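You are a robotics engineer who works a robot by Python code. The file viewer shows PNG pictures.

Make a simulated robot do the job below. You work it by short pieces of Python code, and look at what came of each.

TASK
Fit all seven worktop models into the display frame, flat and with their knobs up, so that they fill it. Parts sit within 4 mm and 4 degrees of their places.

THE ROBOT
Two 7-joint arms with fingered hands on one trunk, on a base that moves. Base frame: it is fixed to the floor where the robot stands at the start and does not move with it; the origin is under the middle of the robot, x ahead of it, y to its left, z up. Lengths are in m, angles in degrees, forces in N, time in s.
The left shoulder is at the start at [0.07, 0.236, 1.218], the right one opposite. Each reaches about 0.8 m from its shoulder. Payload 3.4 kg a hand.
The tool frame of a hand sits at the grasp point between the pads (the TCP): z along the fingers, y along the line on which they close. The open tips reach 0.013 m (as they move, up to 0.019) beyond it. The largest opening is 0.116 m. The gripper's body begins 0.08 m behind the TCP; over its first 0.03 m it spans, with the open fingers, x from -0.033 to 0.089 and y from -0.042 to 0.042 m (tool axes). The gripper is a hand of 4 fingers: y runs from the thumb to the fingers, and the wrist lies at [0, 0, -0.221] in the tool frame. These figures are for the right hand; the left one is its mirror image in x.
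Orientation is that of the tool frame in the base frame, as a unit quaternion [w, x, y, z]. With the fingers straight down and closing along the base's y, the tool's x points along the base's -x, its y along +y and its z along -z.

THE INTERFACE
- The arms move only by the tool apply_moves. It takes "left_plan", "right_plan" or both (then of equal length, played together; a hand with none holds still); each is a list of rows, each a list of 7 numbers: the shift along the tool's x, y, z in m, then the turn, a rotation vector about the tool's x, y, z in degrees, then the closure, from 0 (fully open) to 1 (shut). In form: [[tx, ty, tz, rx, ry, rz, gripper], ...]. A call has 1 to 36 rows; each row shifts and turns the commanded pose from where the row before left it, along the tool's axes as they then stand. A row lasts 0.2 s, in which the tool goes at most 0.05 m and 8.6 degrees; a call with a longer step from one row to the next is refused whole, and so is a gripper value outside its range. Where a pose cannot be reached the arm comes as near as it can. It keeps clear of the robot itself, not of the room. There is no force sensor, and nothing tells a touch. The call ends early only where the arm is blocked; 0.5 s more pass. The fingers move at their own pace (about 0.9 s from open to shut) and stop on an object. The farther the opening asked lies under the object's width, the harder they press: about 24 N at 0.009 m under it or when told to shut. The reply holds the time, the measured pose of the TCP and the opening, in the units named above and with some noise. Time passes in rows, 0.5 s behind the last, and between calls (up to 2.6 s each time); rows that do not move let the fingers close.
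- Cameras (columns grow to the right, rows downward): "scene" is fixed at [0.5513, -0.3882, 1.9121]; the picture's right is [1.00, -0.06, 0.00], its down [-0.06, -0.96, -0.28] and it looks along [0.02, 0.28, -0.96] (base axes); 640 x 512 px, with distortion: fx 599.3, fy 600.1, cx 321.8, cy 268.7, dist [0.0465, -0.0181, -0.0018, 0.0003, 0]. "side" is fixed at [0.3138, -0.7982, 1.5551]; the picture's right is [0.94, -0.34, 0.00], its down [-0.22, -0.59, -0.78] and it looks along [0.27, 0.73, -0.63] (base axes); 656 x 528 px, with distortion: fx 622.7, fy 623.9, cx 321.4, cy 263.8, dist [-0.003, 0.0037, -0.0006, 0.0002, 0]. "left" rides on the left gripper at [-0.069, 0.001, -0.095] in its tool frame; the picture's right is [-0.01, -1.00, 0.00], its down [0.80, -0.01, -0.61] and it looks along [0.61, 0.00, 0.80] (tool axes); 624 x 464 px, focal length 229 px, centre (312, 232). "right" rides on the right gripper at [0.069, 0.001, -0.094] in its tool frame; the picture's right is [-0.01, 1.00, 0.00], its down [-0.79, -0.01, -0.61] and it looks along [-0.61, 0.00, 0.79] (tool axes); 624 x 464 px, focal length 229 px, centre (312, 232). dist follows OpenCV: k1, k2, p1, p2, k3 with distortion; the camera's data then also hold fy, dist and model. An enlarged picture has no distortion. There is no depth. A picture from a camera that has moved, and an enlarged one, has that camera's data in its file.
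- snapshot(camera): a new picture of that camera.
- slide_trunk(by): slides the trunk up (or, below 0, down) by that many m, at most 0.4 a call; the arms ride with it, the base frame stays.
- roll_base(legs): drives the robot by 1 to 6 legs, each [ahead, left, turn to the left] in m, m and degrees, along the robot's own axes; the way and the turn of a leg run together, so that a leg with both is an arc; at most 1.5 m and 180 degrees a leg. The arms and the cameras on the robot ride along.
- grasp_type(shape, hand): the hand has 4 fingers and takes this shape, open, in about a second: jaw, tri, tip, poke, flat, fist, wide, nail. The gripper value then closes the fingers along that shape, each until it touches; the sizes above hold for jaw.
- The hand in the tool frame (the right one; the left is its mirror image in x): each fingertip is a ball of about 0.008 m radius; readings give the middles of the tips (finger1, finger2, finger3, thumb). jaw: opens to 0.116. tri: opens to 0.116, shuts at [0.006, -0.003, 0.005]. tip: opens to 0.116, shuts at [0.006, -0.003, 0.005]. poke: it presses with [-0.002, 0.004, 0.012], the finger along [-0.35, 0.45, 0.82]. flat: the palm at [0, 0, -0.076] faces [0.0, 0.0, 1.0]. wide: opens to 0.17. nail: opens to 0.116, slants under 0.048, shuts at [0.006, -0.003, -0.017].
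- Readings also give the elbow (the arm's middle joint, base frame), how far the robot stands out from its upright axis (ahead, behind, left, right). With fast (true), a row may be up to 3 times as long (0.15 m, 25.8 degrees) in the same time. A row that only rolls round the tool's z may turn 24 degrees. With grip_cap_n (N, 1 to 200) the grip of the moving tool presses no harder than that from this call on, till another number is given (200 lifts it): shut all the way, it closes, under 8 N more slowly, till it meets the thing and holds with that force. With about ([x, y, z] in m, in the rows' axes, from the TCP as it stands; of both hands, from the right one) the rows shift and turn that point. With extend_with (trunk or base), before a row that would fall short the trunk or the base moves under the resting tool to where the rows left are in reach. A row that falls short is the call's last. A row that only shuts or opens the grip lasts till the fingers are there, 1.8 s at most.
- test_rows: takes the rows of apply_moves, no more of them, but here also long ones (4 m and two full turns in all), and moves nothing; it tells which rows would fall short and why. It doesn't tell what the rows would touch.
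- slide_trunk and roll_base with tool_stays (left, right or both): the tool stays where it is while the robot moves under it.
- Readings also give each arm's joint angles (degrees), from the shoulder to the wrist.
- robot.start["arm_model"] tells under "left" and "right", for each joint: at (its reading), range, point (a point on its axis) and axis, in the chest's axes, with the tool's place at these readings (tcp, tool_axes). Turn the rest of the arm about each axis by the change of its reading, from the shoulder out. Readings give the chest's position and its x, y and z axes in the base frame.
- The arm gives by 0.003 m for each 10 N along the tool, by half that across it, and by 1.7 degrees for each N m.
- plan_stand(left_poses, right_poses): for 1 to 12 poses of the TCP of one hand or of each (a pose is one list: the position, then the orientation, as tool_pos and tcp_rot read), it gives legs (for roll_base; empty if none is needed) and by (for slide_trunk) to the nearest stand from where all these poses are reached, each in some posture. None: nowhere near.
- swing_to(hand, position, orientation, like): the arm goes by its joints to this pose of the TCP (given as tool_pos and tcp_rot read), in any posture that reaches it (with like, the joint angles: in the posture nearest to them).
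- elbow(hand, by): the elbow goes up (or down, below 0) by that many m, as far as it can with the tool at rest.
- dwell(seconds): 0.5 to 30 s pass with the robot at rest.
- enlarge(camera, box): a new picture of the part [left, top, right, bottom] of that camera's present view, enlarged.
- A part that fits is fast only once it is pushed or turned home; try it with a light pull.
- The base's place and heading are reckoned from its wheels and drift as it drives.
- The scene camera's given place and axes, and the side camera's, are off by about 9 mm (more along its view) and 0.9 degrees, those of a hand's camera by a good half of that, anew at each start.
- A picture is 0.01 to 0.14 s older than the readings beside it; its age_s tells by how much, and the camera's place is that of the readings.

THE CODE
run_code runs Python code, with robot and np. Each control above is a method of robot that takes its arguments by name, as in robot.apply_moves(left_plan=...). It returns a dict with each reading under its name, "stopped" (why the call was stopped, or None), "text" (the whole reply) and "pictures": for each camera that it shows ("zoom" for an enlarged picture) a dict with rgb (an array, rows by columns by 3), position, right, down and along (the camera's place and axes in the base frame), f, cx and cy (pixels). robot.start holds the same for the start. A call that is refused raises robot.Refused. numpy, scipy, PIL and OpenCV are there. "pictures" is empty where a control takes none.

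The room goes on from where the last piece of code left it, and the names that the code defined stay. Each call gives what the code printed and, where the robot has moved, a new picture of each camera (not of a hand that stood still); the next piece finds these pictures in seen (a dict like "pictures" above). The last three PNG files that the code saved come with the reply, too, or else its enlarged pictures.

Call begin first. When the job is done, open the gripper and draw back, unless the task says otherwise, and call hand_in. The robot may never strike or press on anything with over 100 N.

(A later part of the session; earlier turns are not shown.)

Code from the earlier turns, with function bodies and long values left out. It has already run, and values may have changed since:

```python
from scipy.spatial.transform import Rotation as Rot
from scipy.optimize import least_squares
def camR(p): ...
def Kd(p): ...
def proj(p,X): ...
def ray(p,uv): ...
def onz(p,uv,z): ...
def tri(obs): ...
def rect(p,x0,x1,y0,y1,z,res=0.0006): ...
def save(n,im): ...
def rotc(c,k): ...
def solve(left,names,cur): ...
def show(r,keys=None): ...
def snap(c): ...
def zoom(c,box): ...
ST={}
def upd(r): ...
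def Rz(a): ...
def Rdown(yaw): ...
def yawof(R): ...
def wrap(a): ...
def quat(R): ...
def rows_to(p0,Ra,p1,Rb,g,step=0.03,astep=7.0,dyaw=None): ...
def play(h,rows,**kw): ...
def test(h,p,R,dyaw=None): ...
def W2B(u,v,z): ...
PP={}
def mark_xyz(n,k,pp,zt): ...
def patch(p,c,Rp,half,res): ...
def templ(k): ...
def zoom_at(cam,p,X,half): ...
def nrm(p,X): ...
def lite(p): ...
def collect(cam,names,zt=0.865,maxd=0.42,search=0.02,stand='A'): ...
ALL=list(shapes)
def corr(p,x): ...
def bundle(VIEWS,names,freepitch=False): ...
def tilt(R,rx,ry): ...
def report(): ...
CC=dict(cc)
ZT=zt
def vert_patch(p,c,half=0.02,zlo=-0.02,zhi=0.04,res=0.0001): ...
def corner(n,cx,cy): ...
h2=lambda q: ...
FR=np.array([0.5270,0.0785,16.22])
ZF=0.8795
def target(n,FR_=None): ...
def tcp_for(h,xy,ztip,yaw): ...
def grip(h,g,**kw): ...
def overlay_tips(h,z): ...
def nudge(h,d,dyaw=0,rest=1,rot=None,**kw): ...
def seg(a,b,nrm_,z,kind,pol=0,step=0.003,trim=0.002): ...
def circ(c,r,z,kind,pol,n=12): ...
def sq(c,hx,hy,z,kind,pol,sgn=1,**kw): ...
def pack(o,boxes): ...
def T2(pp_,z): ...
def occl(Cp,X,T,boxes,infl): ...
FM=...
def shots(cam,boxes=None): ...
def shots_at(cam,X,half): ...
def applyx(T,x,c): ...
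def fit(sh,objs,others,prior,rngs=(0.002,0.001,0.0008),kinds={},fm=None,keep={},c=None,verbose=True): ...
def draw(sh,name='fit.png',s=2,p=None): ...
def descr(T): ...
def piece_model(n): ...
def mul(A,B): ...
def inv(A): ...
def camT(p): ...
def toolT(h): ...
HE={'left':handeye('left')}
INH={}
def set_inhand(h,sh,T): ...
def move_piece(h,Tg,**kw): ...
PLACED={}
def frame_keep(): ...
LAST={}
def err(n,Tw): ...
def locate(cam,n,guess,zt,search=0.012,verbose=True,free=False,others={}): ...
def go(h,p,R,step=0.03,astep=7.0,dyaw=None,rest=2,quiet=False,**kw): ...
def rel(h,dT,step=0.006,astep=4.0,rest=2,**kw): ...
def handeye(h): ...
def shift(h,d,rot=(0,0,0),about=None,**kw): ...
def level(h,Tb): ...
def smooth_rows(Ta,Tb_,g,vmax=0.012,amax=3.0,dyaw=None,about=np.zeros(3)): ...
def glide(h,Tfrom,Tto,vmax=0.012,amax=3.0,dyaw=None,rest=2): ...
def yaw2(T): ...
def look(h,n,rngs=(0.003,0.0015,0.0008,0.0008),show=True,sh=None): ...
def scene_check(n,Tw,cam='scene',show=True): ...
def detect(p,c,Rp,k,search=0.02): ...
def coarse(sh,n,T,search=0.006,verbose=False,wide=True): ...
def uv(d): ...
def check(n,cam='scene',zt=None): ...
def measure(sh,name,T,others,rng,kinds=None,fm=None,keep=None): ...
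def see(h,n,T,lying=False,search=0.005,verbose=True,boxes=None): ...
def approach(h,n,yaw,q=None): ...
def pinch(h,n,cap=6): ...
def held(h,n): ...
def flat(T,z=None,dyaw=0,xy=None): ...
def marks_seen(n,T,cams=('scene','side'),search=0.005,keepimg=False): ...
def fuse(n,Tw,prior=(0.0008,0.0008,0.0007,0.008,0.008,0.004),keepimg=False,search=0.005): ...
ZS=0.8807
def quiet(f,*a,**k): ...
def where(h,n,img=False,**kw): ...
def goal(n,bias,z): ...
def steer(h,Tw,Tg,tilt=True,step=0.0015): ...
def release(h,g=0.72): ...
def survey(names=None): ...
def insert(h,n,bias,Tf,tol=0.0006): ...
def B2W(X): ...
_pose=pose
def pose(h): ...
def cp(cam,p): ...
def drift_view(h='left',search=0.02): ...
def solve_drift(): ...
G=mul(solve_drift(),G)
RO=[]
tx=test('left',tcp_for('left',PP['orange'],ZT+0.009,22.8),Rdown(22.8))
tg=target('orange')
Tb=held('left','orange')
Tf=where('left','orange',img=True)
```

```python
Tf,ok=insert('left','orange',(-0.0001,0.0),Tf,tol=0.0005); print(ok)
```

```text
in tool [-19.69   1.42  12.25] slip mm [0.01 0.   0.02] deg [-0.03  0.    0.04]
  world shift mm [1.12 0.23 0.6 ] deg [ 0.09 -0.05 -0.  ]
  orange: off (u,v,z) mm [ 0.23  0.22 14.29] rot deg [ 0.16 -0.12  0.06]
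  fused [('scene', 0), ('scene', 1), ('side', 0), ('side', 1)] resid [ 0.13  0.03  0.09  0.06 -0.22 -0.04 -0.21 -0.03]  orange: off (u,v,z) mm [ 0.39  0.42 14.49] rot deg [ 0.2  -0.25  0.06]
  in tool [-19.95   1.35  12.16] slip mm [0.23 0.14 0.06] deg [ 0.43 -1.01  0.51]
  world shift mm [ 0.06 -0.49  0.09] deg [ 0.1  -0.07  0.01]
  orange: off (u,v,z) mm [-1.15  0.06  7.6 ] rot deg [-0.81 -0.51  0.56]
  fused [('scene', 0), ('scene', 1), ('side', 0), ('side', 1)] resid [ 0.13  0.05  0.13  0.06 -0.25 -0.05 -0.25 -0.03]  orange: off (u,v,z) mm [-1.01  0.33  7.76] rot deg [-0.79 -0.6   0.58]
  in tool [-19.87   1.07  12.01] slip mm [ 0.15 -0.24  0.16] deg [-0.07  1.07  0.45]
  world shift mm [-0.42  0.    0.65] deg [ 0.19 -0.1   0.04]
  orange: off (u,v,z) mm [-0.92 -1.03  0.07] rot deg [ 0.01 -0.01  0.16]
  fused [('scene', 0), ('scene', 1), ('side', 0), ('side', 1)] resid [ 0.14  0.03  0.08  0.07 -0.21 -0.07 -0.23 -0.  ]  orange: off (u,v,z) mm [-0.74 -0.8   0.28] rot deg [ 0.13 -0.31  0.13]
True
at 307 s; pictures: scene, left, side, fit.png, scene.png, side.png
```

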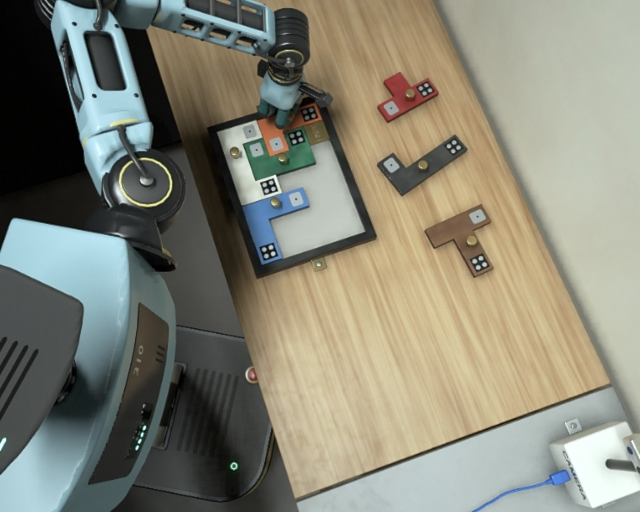

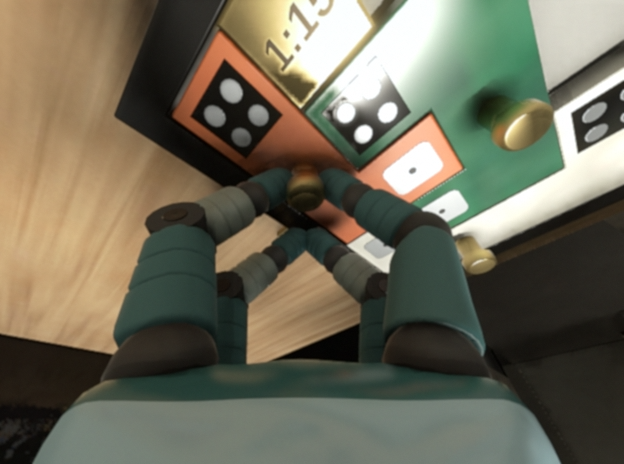

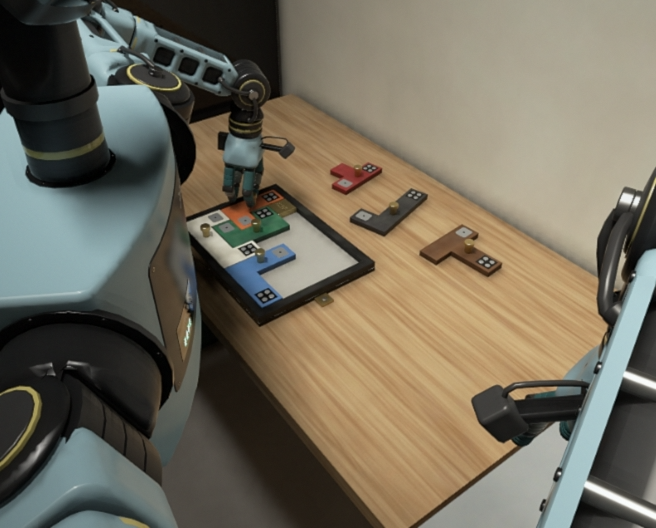

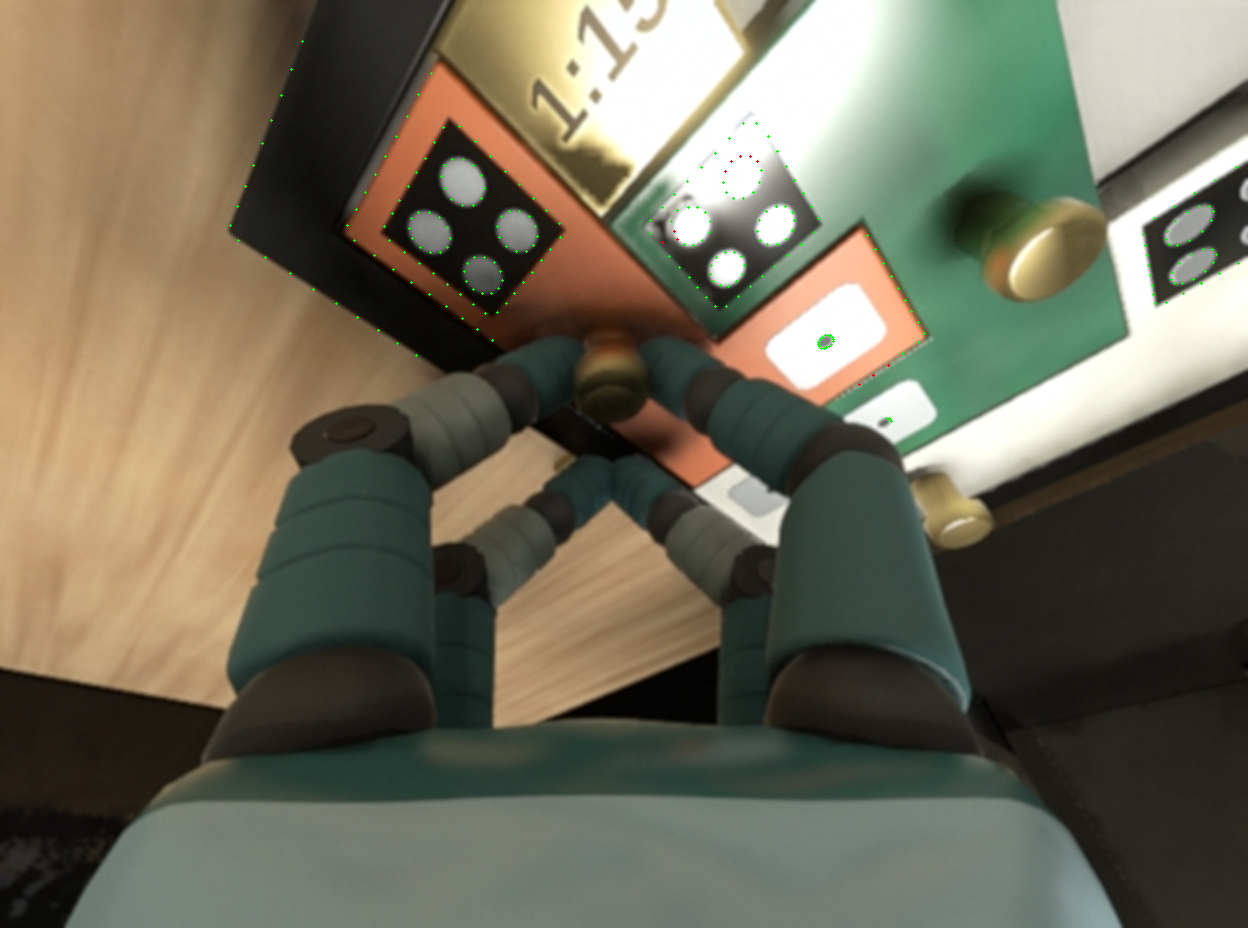

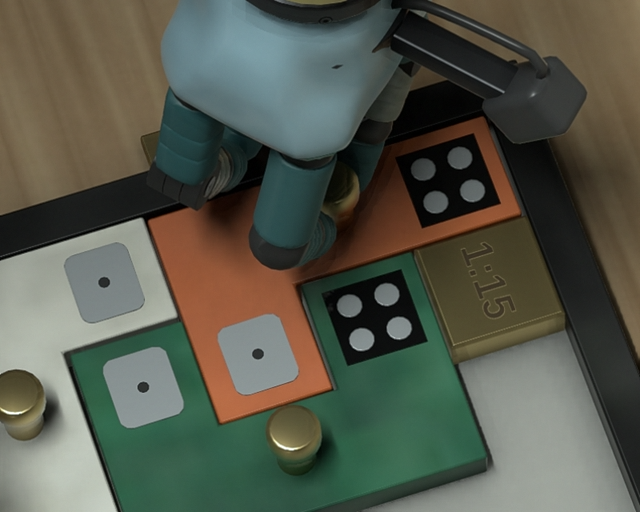

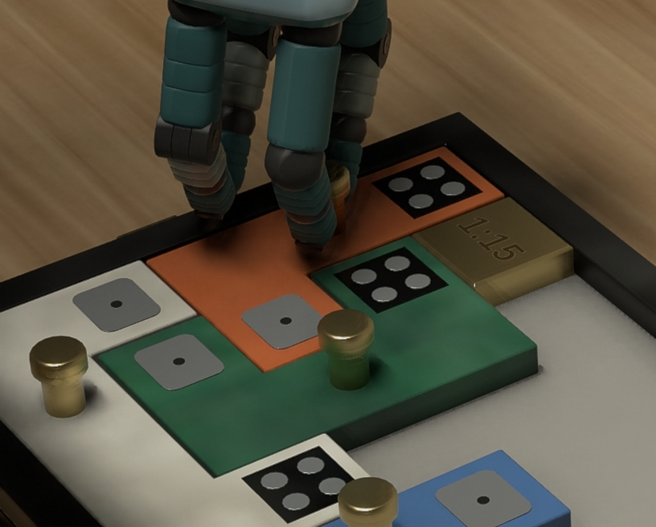

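```python
release('left')
def fit_held(sh,h,n,T,verbose=True):
    cands=[quiet(coarse,sh,n,T,0.006)[0],T]
    for ax,a_ in ((0,4),(0,-4),(1,4),(1,-4)):
        e=T[0][:,ax]; cands.append(applyx(T,np.r_[0,0,0,e*np.radians(a_)],T[1]+[0,0,0.009]))
    best=None
    for c_ in cands:
        sh['pts']=[]
        (o,x,sd_),txt=quiet(fit,sh,{n:c_},{},[0.003]*3+[0.1]*3,rngs=(0.003,0.002,0.001,0.0008),fm=FM[h])
        k=sum(g for _,g in sh['pts'])
        if best is None or k>best[0]+3: best=(k,o[n],txt,sh['pts'])
    sh['pts']=best[3]
    if verbose: print(best[2],end='')
    return best[1],best[0]
def see(h,n,T,lying=False,search=0.005,verbose=True,boxes=None):
    sh=shots(h,boxes)
    if T is None: T=mul(camT(sh['full']),mul(inv(HE[h]),INH[h]))
    if lying: T=fit(sh,{n:T},{},[0.003,0.003,0.001,0.003,0.003,0.02],rngs=(0.0035,0.002,0.001,0.0008),fm=FM[h],verbose=verbose)[0][n]
    else: T,k=fit_held(sh,h,n,T,verbose)
    Th=mul(HE[h],mul(inv(camT(sh['full'])),T))
    print('  seen',descr(T),'| in tool',np.round(Th[1]*1e3,2),'normal',np.round(np.degrees(Th[0][:2,2]),2),'yaw',round(np.degrees(np.arctan2(Th[0][1,0],-Th[0][0,0])),2),'edges',sum(g for _,g in sh['pts']))
    LAST['sh']=sh
    return T,Th,sh
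def look(h,n,rngs=(0.003,0.0015,0.0008,0.0008),show=True,sh=None):
    sh=shots(h) if sh is None else sh; Tc=camT(sh['full'])
    Tp,k=fit_held(sh,h,n,mul(Tc,mul(inv(HE[h]),INH[h])))
    old=INH[h]; set_inhand(h,sh,Tp); dT=mul(inv(old),INH[h])
    print('  in tool',np.round(INH[h][1]*1e3,2),'slip mm',np.round(dT[1]*1e3,2),'deg',np.round(np.degrees(Rot.from_matrix(dT[0]).as_rotvec()),2),'edges',k)
    W_={'frame':T2(FR,ZF),**{m:T2(PLACED[m],ZS) for m in PLACED}}
    o,x,_=fit(sh,W_,{n:Tp},[0.002,0.002,0.001,0.002,0.002,0.004],rngs=rngs,kinds={m:['dot','burner','hob'] for m in PLACED},fm=FM[h],keep={'frame':frame_keep()},c=Tp[1].copy())
    print('  world shift mm',np.round(x[:3]*1e3,2),'deg',np.round(np.degrees(x[3:]),2))
    Tw=mul(mul(W_['frame'],inv(o['frame'])),Tp)
    if show: draw(sh)
    LAST.update(Tw=Tw,sh=sh,x=x); err(n,Tw); return Tw
go('left',W2B(0.28,0.25,0.98),Rdown(60),dyaw=89)
survey(['white','green','blue','orange'])
grip('left',0.62)
tx=test('left',tcp_for('left',PP['brown'],ZT+0.009,202.2),Rdown(202.2),142); print(tx)
if tx.startswith('every'):
    go('left',tcp_for('left',PP['brown'],ZT+0.08,202.2),Rdown(202.2),dyaw=142.2)
    Tb=approach('left','brown',202.2); print(ST['left_joint angles'])
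```

```text
opened 0.0323 [[-0.0189, 0.0243, 0.0051], [0.0193, 0.0239, 0.0048], [0.0201, -0.0244, 0.0052], [-0.0187, -0.0254, 0.0047]]
left at [0.6601 0.2478 0.9824] err mm [-0.1  0.3  2.4] rot err [0.45 0.   0.08] w 0.0324 t 316.1
  fused [('scene', 0), ('scene', 1), ('side', 0), ('side', 1)] resid [ 0.14  0.12  0.1  -0.01 -0.24 -0.11 -0.22 -0.02]  white: off (u,v,z) mm [-0.84  0.53 -0.13] rot deg [0.04 0.01 0.02]
  fused [('scene', 0), ('scene', 1), ('side', 0), ('side', 1)] resid [ 0.13  0.07  0.12  0.03 -0.27 -0.08 -0.2  -0.03]  green: off (u,v,z) mm [-0.28 -0.31 -0.11] rot deg [-0.01 -0.01 -0.28]
  fused [('scene', 0), ('scene', 1), ('side', 0), ('side', 1)] resid [ 0.07  0.1   0.11 -0.01 -0.19 -0.04 -0.17 -0.05]  blue: off (u,v,z) mm [-0.66  0.32 -0.04] rot deg [ 0.04 -0.04  0.35]
  fused [('scene', 0), ('scene', 1), ('side', 0), ('side', 1)] resid [ 0.11  0.04  0.07  0.04 -0.18 -0.08 -0.16 -0.02]  orange: off (u,v,z) mm [-0.31 -0.48 -0.15] rot deg [ 0.02 -0.03 -0.14]
width 0.0432 [[-0.0191, 0.0304, 0.0046], [0.0193, 0.0304, 0.0048], [0.0185, -0.0298, 0.0053], [-0.0191, -0.0305, 0.0055]]
every row is in reach
left fingertips at the last pose, as now bent (base frame): [[0.864, -0.095, 0.882], [0.899, -0.081, 0.882], [0.877, -0.025, 0.882], [0.842, -0.039, 0.882]]
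left at [ 0.8692 -0.0525  0.9591] err mm [1.2 0.4 1.6] rot err [-0.45  0.16  0.29] w 0.0437 t 321.6
left at [ 0.8675 -0.0523  0.9129] err mm [-0.6  0.6 -0.6] rot err [0.15 0.05 0.07] w 0.0437 t 322.9
   {'bro:burner': (36, -0.0, 0.09), 'bro:hob': (21, -0.05, 0.05), 'bro:near': (16, -0.07, 0.07), 'bro:far': (34, 0.0, 0.05)} sd [0.13 0.08 0.22] [0.28 0.3  0.13]
  seen pos [ 0.8517 -0.0608  0.8713] yaw 22.33 tilt [0.   0.07] | in tool [-17.09   0.08  40.11] normal [-0.03 -0.12] yaw -179.97 edges 107
  seen pos [ 0.8515 -0.0607  0.8719] yaw 22.44 tilt [-0.08  0.07] | in tool [-19.55   0.24  18.13] normal [ 0.08 -0.01] yaw -179.97 edges 97
  seen pos [ 0.8503 -0.0598  0.8718] yaw 22.37 tilt [-0.09  0.13] | in tool [-18.68   0.41  13.09] normal [ 0.07 -0.12] yaw -179.97 edges 88
  seen pos [ 0.8496 -0.0595  0.8724] yaw 22.36 tilt [-0.09  0.17] | in tool [-18.58  -0.64  13.96] normal [ 0.15 -0.13] yaw -179.96 edges 87
[70.6, 48.7, -77.3, 61.2, -100.3, 82.0, 137.7]
at 326 s; pictures: scene, left, side, fit.png
```

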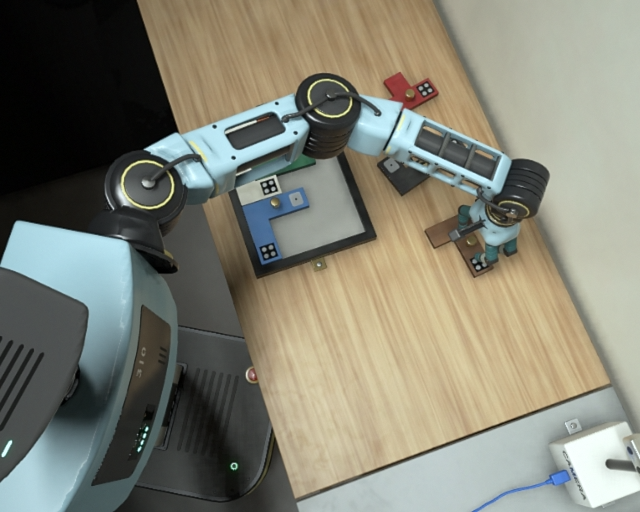

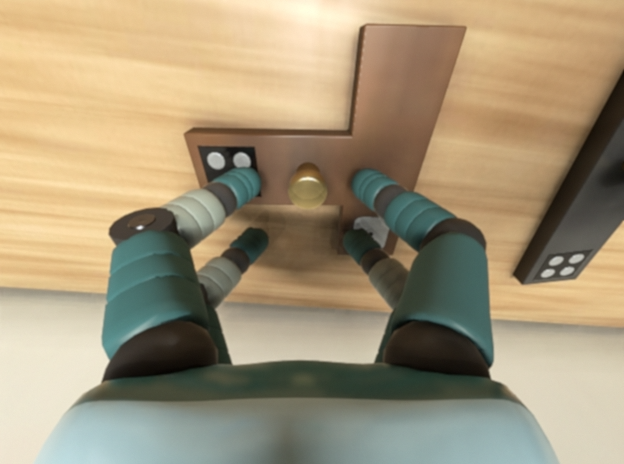

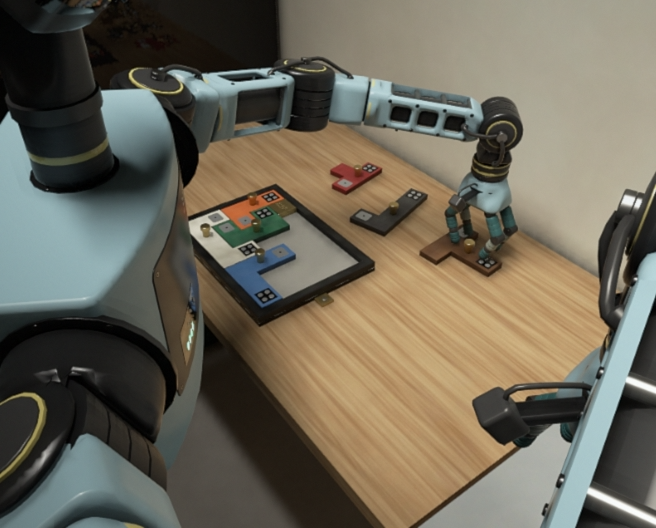

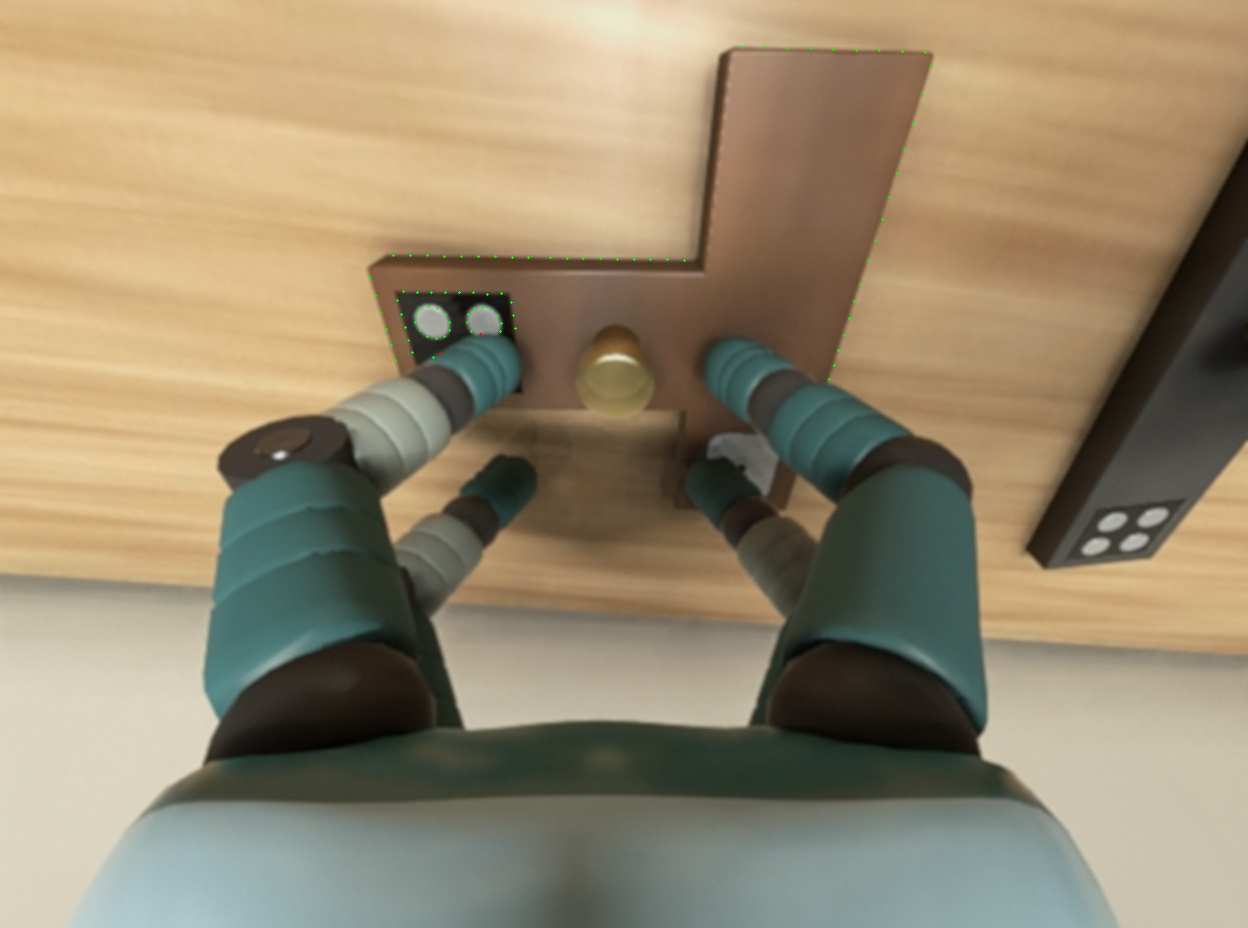

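```python
Tb=pinch('left','brown')
shift('left',[0,0,0.008],step=0.003); Tb=held('left','brown')
glide('left',Tb,flat(Tb,0.895),vmax=0.004,amax=1.5); Tb=held('left','brown')
tg=target('brown')
glide('left',Tb,T2([*W2B(0.27,-0.09,0)[:2],tg[2]],0.903),vmax=0.01,amax=3.2); Tb=held('left','brown')
glide('left',Tb,T2([*W2B(0.18,0.08,0)[:2],tg[2]],0.905),vmax=0.01); Tb=held('left','brown')
glide('left',Tb,goal('brown',(0,0),0.019),vmax=0.007); print(ST['left_joint angles'])
Tf=where('left','brown',img=True)
```

```text
width 0.0062 [[-0.0189, 0.0138, 0.0045], [0.0183, 0.0071, 0.0046], [0.018, -0.0069, 0.0042], [-0.0188, -0.0121, 0.0047]]
   {'bro:burner': (27, 0.02, 0.06), 'bro:hob': (17, -0.06, 0.06), 'bro:near': (18, -0.08, 0.08), 'bro:far': (30, 0.01, 0.04)} sd [0.16 0.12 0.27] [0.52 0.66 0.15]
  seen pos [ 0.8515 -0.0602  0.8837] yaw 22.05 tilt [-0.64 -0.07] | in tool [-19.33   1.25  12.2 ] normal [ 0.15 -0.76] yaw 179.7 edges 92
0.0072 [[-0.0184, 0.0136, 0.0039], [0.019, 0.006, 0.003], [0.0192, -0.006, 0.0028], [-0.019, -0.0119, 0.0047]]
  seen pos [ 0.8506 -0.061   0.8898] yaw 21.99 tilt [-0.68 -0.05] | in tool [-19.33   1.25  12.2 ] normal [ 0.15 -0.75] yaw 179.69 edges 92
  moved; width 0.0072 tcp [0.8715, -0.061, 0.9074]
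  seen pos [ 0.8519 -0.0613  0.8948] yaw 22.01 tilt [ 0.11 -0.21] | in tool [-19.34   1.23  12.19] normal [ 0.12 -0.75] yaw 179.7 edges 92
  moved; width 0.0066 tcp [0.7523, -0.1066, 0.917]
  seen pos [ 0.7436 -0.0811  0.9037] yaw -73.60 tilt [-0.1   1.12] | in tool [-19.39   1.17  12.4 ] normal [ 0.33 -1.83] yaw -179.94 edges 89
  moved; width 0.0066 tcp [0.6205, 0.033, 0.9175]
  seen pos [0.611  0.0569 0.9044] yaw -73.84 tilt [0.14 0.19] | in tool [-19.55   0.97  12.29] normal [ 0.58 -1.91] yaw -179.69 edges 72
  moved; width 0.0066 tcp [0.5738, 0.0661, 0.9121]
[58.6, 120.9, -85.7, 135.3, -96.6, 61.1, 46.5]
  in tool [-19.49   1.12  12.05] slip mm [ 0.05 -0.16  0.23] deg [ 0.6  -0.1   0.11] edges 75
  world shift mm [ 0.78 -1.03  0.99] deg [-0.02  0.09 -0.14]
  brown: off (u,v,z) mm [-0.46 -0.4  18.61] rot deg [ 0.15 -0.61  0.26]
  fused [('side', 0), ('side', 1)] resid [-0.07 -0.    0.05  0.03]  brown: off (u,v,z) mm [-0.08 -0.38 18.93] rot deg [ 0.16 -0.49  0.23]
at 348 s; pictures: scene, left, side, fit.png, scene.png, side.png
```

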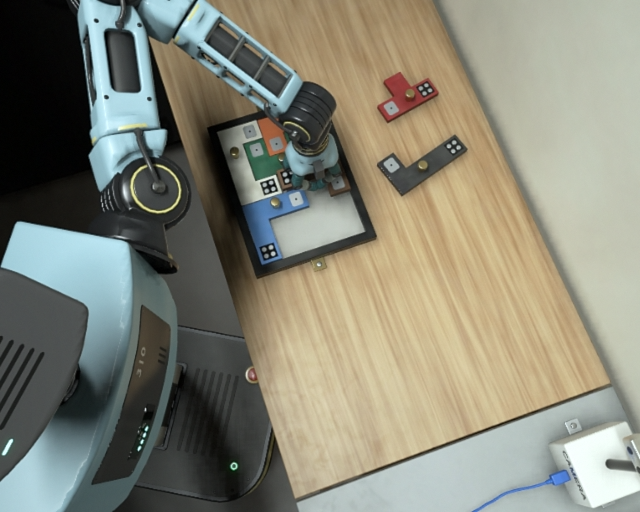

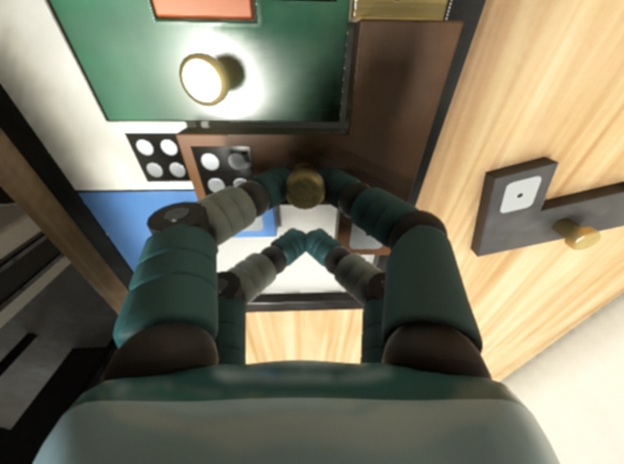

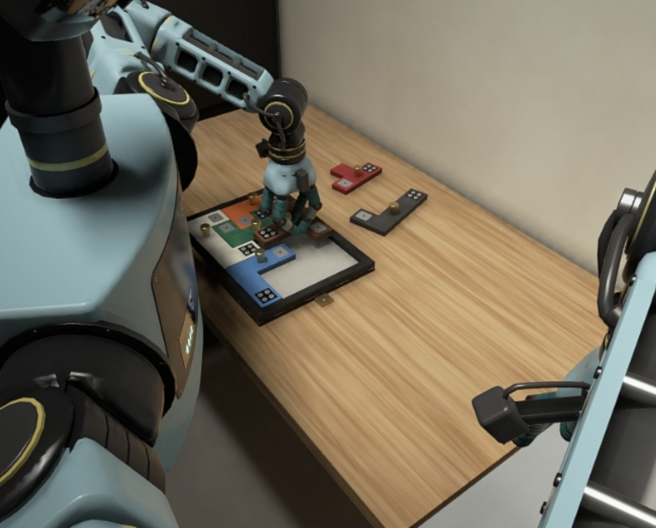

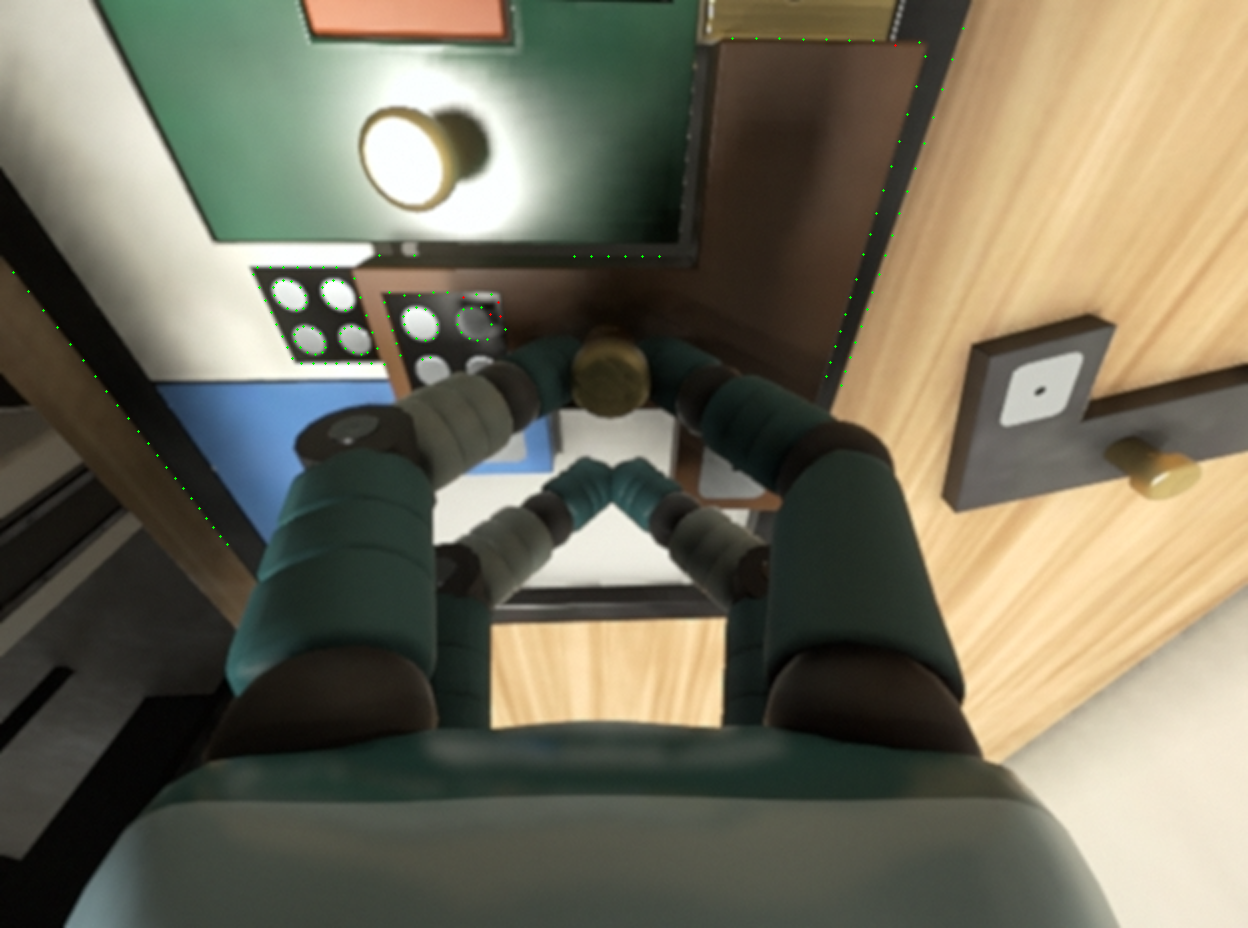

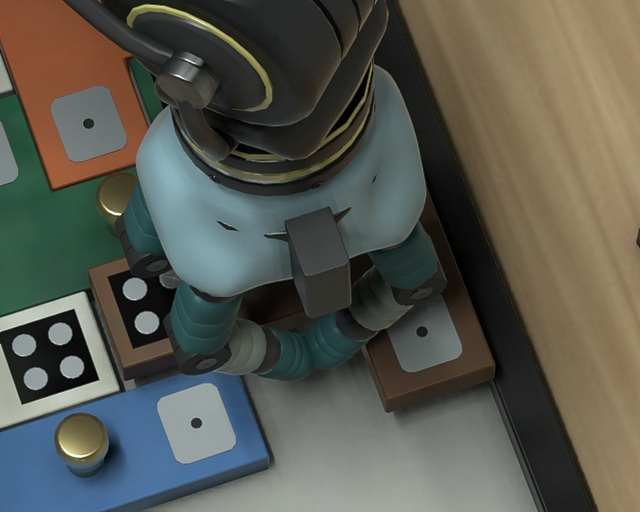

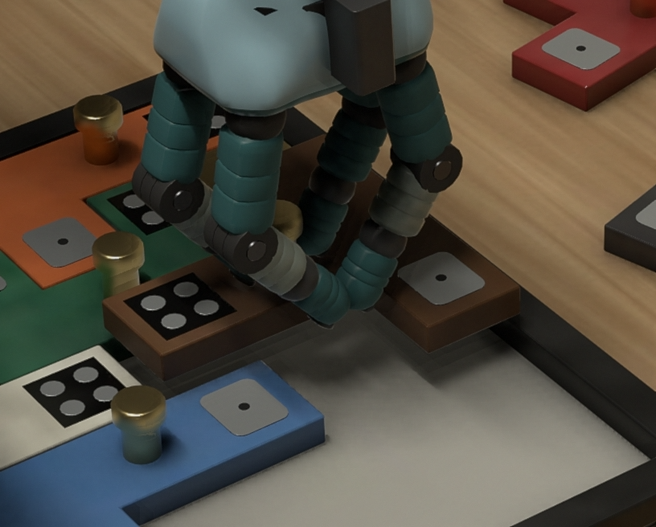

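```python
Tf,ok=insert('left','brown',(0.0001,0.0),Tf,tol=0.0005); print(ok)
```

```text
in tool [-19.49   1.17  12.06] slip mm [-0.   -0.04 -0.01] deg [-0.02  0.2  -0.02] edges 83
  world shift mm [ 1.13 -0.11  0.36] deg [ 0.03 -0.01 -0.1 ]
  brown: off (u,v,z) mm [-0.02  0.23 15.08] rot deg [ 0.39 -0.52  0.24]
  fused [('side', 0), ('side', 1)] resid [-0.07  0.01  0.05  0.02]  brown: off (u,v,z) mm [ 0.42  0.26 15.46] rot deg [ 0.35 -0.49  0.23]
  in tool [-19.62   0.9   11.81] slip mm [-0.13  0.26  0.25] deg [-0.46 -1.21 -0.48] edges 88
  world shift mm [ 0.78 -0.89  0.32] deg [-0.04  0.07 -0.21]
  brown: off (u,v,z) mm [-0.22  0.48  7.12] rot deg [-0.83 -0.05 -0.23]
  fused [('side', 0), ('side', 1)] resid [-0.04  0.01  0.02 -0.01]  brown: off (u,v,z) mm [0.02 0.23 7.08] rot deg [-0.84 -0.08 -0.22]
  in tool [-19.42   1.03  11.88] slip mm [ 0.2  -0.13 -0.07] deg [0.52 3.22 0.21] edges 67
  world shift mm [-0.17  0.6   1.03] deg [-0.06  0.1  -0.16]
  brown: off (u,v,z) mm [-0.58  0.09  0.4 ] rot deg [ 2.44 -0.52  0.01]
  fused [('side', 0), ('side', 1)] resid [-0.07  0.14  0.05 -0.07]  brown: off (u,v,z) mm [-0.05  0.36  1.04] rot deg [ 2.05 -1.13  0.15]
False
at 352 s; pictures: scene, left, side, fit.png, scene.png, side.png
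```

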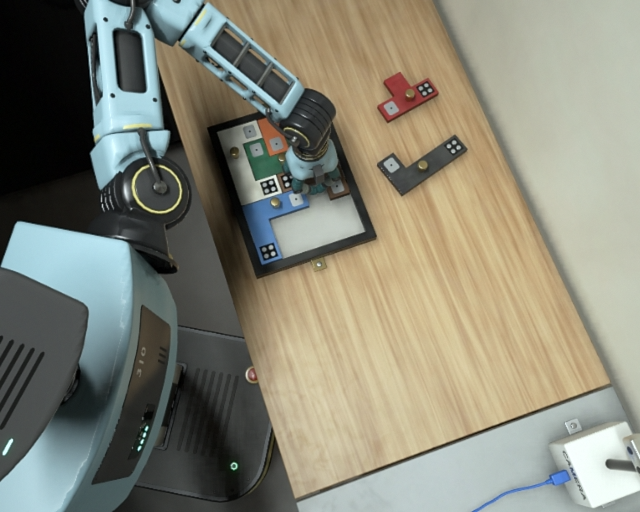

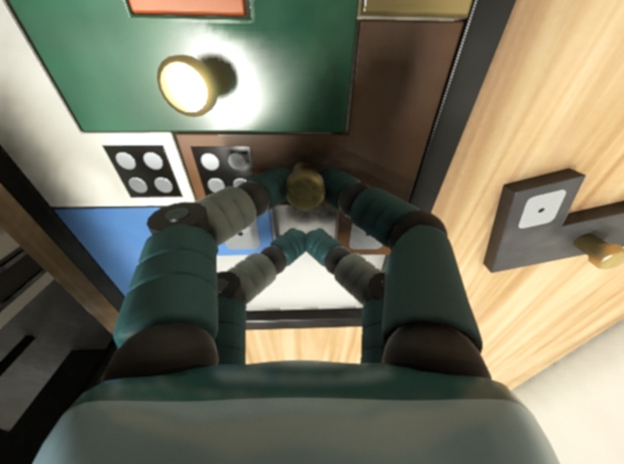

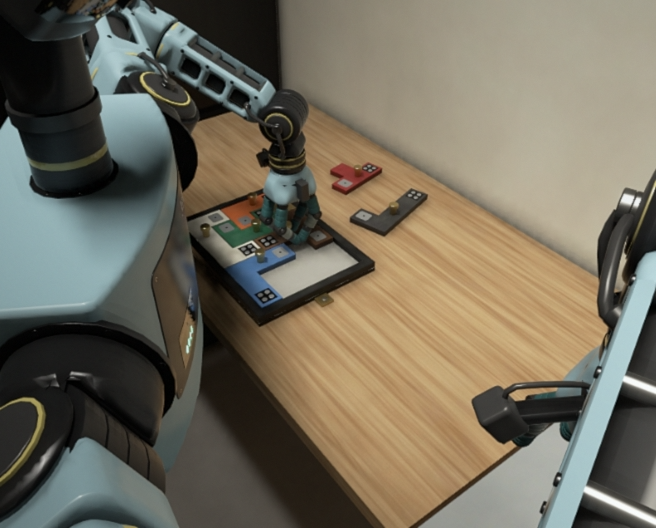

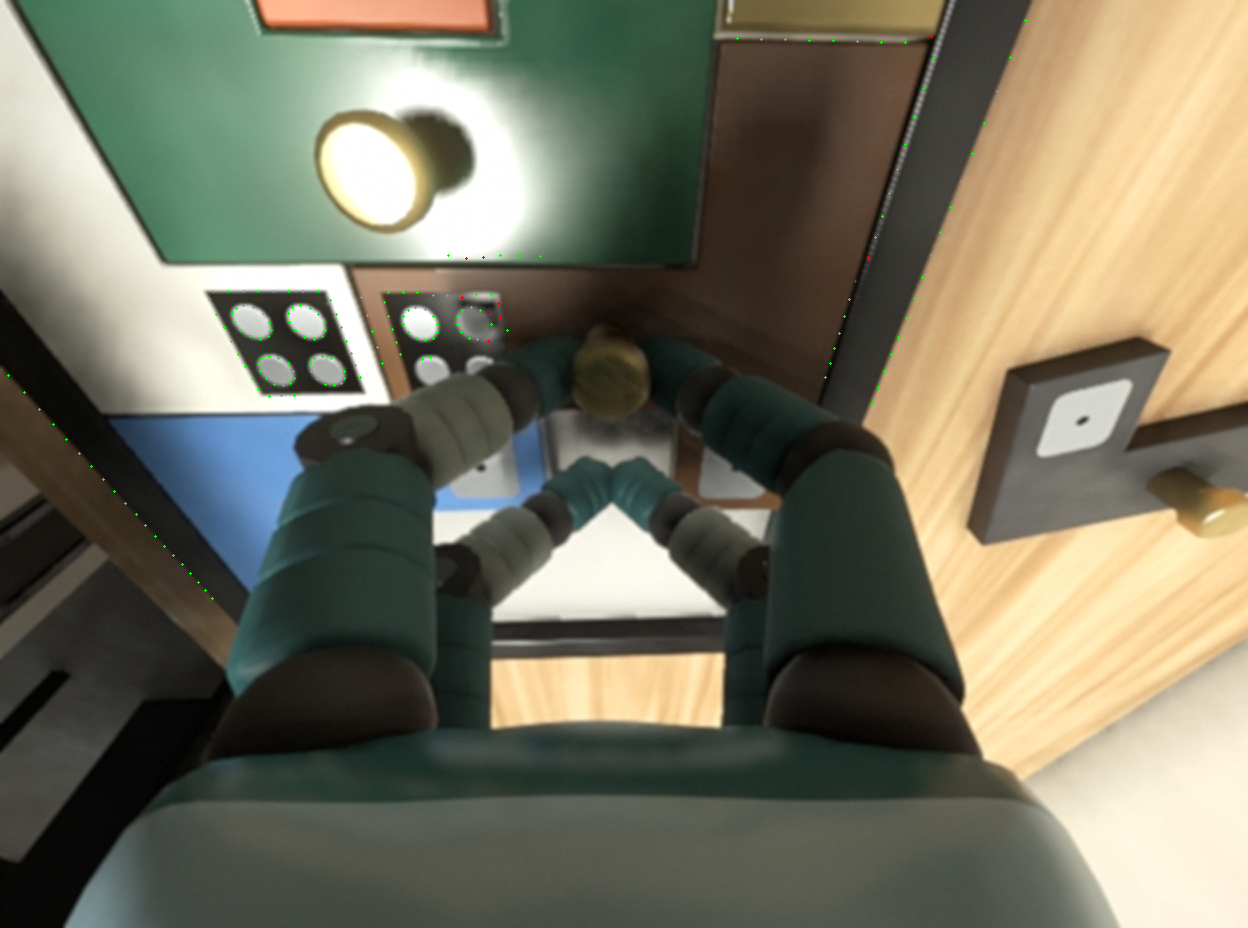

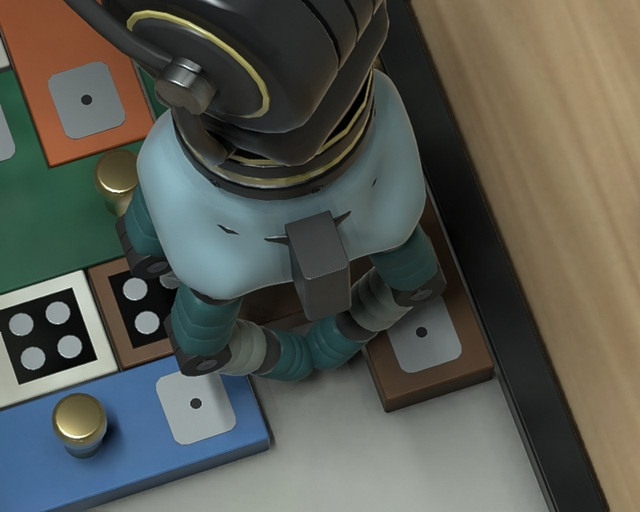

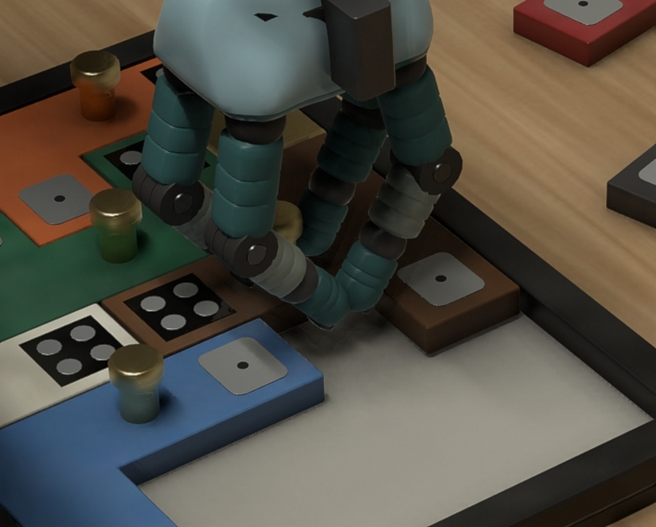

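```python
release('left')
go('left',W2B(0.27,0.24,0.97),Rdown(30))
survey(['white','green','blue','orange','brown'])
grip('left',0.62)
upd(robot.slide_trunk(by=0.11)); print(ST['chest position'],ST['left_tool_pos'],ST['right_tool_pos'])
print(test('left',tcp_for('left',target('black'),ZS+0.009,-28.8),Rdown(-28.8)))
tx=test('left',tcp_for('left',PP['black'],ZT+0.009,-11.9),Rdown(-11.9)); print(tx)
save('scene.png',zoom('scene',[195,85,395,285])['rgb'])
```

```text
opened 0.0314 [[-0.0193, 0.0246, 0.0048], [0.0191, 0.0241, 0.0053], [0.0186, -0.0241, 0.0046], [-0.0196, -0.0248, 0.0059]]
left at [0.6517 0.2351 0.9693] err mm [-1.7  0.  -0.7] rot err [0.01 0.14 0.25] w 0.0317 t 360.3
  fused [('scene', 0), ('scene', 1), ('side', 0), ('side', 1)] resid [ 0.13  0.11  0.1  -0.   -0.23 -0.1  -0.22 -0.03]  white: off (u,v,z) mm [-0.84  0.52 -0.12] rot deg [0.04 0.01 0.01]
  fused [('scene', 0), ('scene', 1), ('side', 0), ('side', 1)] resid [ 0.12  0.06  0.11  0.03 -0.24 -0.08 -0.2  -0.02]  green: off (u,v,z) mm [-0.26 -0.14 -0.11] rot deg [-0.01 -0.01 -0.19]
  fused [('scene', 0), ('scene', 1), ('side', 0), ('side', 1)] resid [ 0.08  0.1   0.11 -0.01 -0.2  -0.05 -0.17 -0.05]  blue: off (u,v,z) mm [-0.65  0.36 -0.08] rot deg [ 0.04 -0.03  0.35]
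  fused [('scene', 0), ('scene', 1), ('side', 0), ('side', 1)] resid [ 0.11  0.04  0.07  0.04 -0.2  -0.08 -0.15 -0.02]  orange: off (u,v,z) mm [-0.31 -0.47 -0.14] rot deg [ 0.02 -0.02 -0.14]
  fused [('scene', 0), ('scene', 1), ('side', 0), ('side', 1)] resid [ 0.05  0.02  0.13  0.05 -0.19  0.   -0.15 -0.06]  brown: off (u,v,z) mm [-0.73  0.36  0.04] rot deg [-0.01 -0.01 -0.16]
width 0.0429 [[-0.0191, 0.0296, 0.0044], [0.0189, 0.0294, 0.0056], [0.0181, -0.0298, 0.005], [-0.0191, -0.0303, 0.0049]]
[0.2297, -0.2982, 1.3279] [0.658, 0.23, 1.0802] [0.5441, -0.6517, 1.2792]
every row is in reach
left fingertips at the last pose, as now bent (base frame): [[0.58, -0.015, 0.888], [0.547, 0.004, 0.888], [0.518, -0.049, 0.888], [0.551, -0.067, 0.888]]
every row is in reach
left fingertips at the last pose, as now bent (base frame): [[0.789, 0.116, 0.881], [0.751, 0.124, 0.881], [0.739, 0.065, 0.881], [0.776, 0.057, 0.881]]
at 363 s; pictures: scene, right, left, side, scene.png
```

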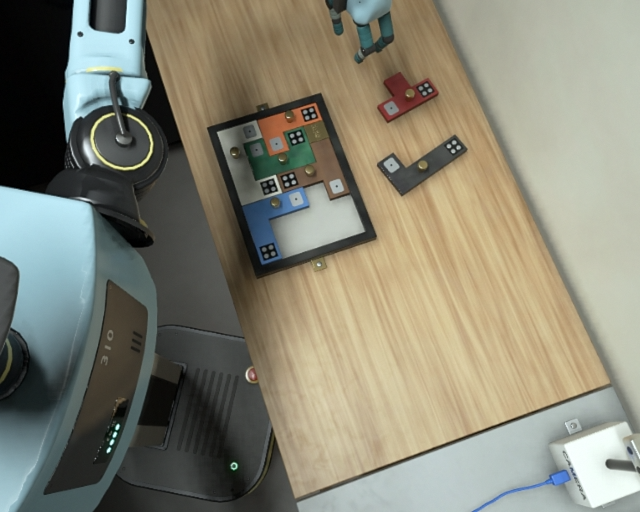

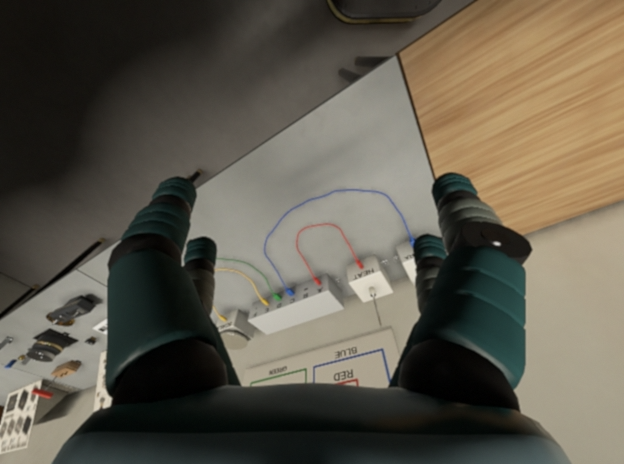

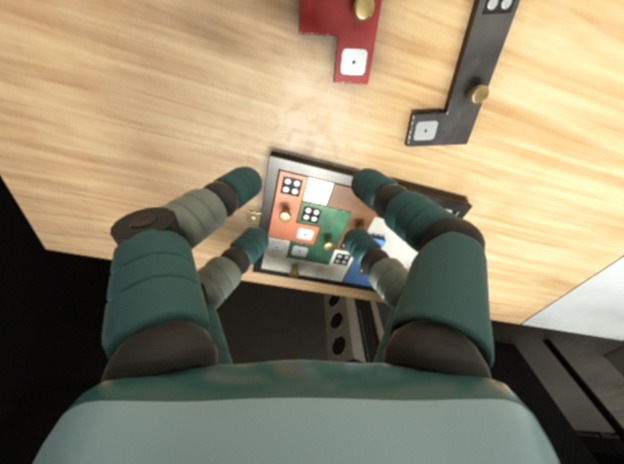

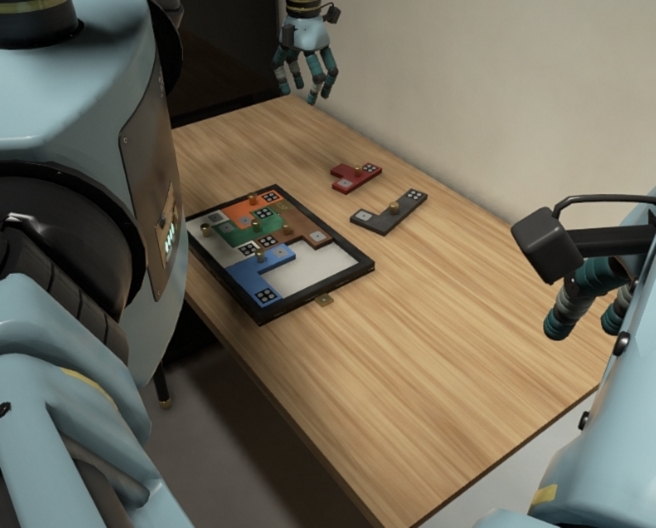

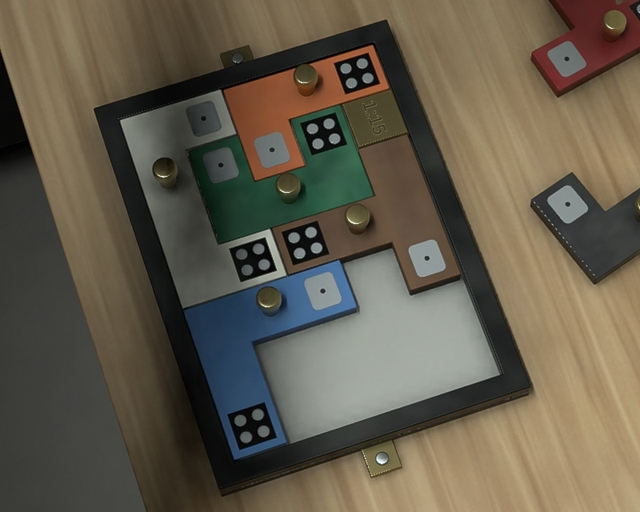

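```python
go('left',tcp_for('left',PP['black'],ZT+0.08,-11.9),Rdown(-11.9))
Tb=approach('left','black',-11.9); print(ST['left_joint angles'])
```

```text
left at [0.7594 0.097  0.9557] err mm [ 1.3  1.  -1.9] rot err [-0.08 -0.08 -0.03] w 0.043 t 365.2
left at [0.7587 0.0952 0.9179] err mm [ 0.6 -0.9  4.3] rot err [-0.2  -0.07  0.09] w 0.043 t 366.3
   {'bla:burner': (44, 0.07, 0.08), 'bla:hob': (24, -0.11, 0.11), 'bla:far': (21, 0.05, 0.05)} sd [0.19 0.39 0.77] [0.32 0.32 0.24]
  seen pos [0.776  0.0925 0.8734] yaw 33.24 tilt [ 0.01 -0.03] | in tool [-17.73   0.73  43.39] normal [-0.06 -0.08] yaw 44.94 edges 89
  seen pos [0.7768 0.0925 0.8715] yaw 33.14 tilt [-0.09  0.01] | in tool [-19.81   0.22  16.35] normal [-0.11 -0.03] yaw 44.89 edges 76
  seen pos [0.7762 0.0915 0.8719] yaw 33.35 tilt [-0.08 -0.04] | in tool [-19.63  -0.    14.61] normal [-0.08 -0.03] yaw 44.99 edges 76
  seen pos [0.7773 0.0923 0.8729] yaw 33.26 tilt [-0.04 -0.11] | in tool [-18.8    0.28  13.87] normal [-0.02 -0.01] yaw 45.0 edges 77
[51.6, 72.8, -81.7, 74.6, -93.3, 59.3, -86.2]
at 369 s; pictures: scene, left, side, fit.png
```

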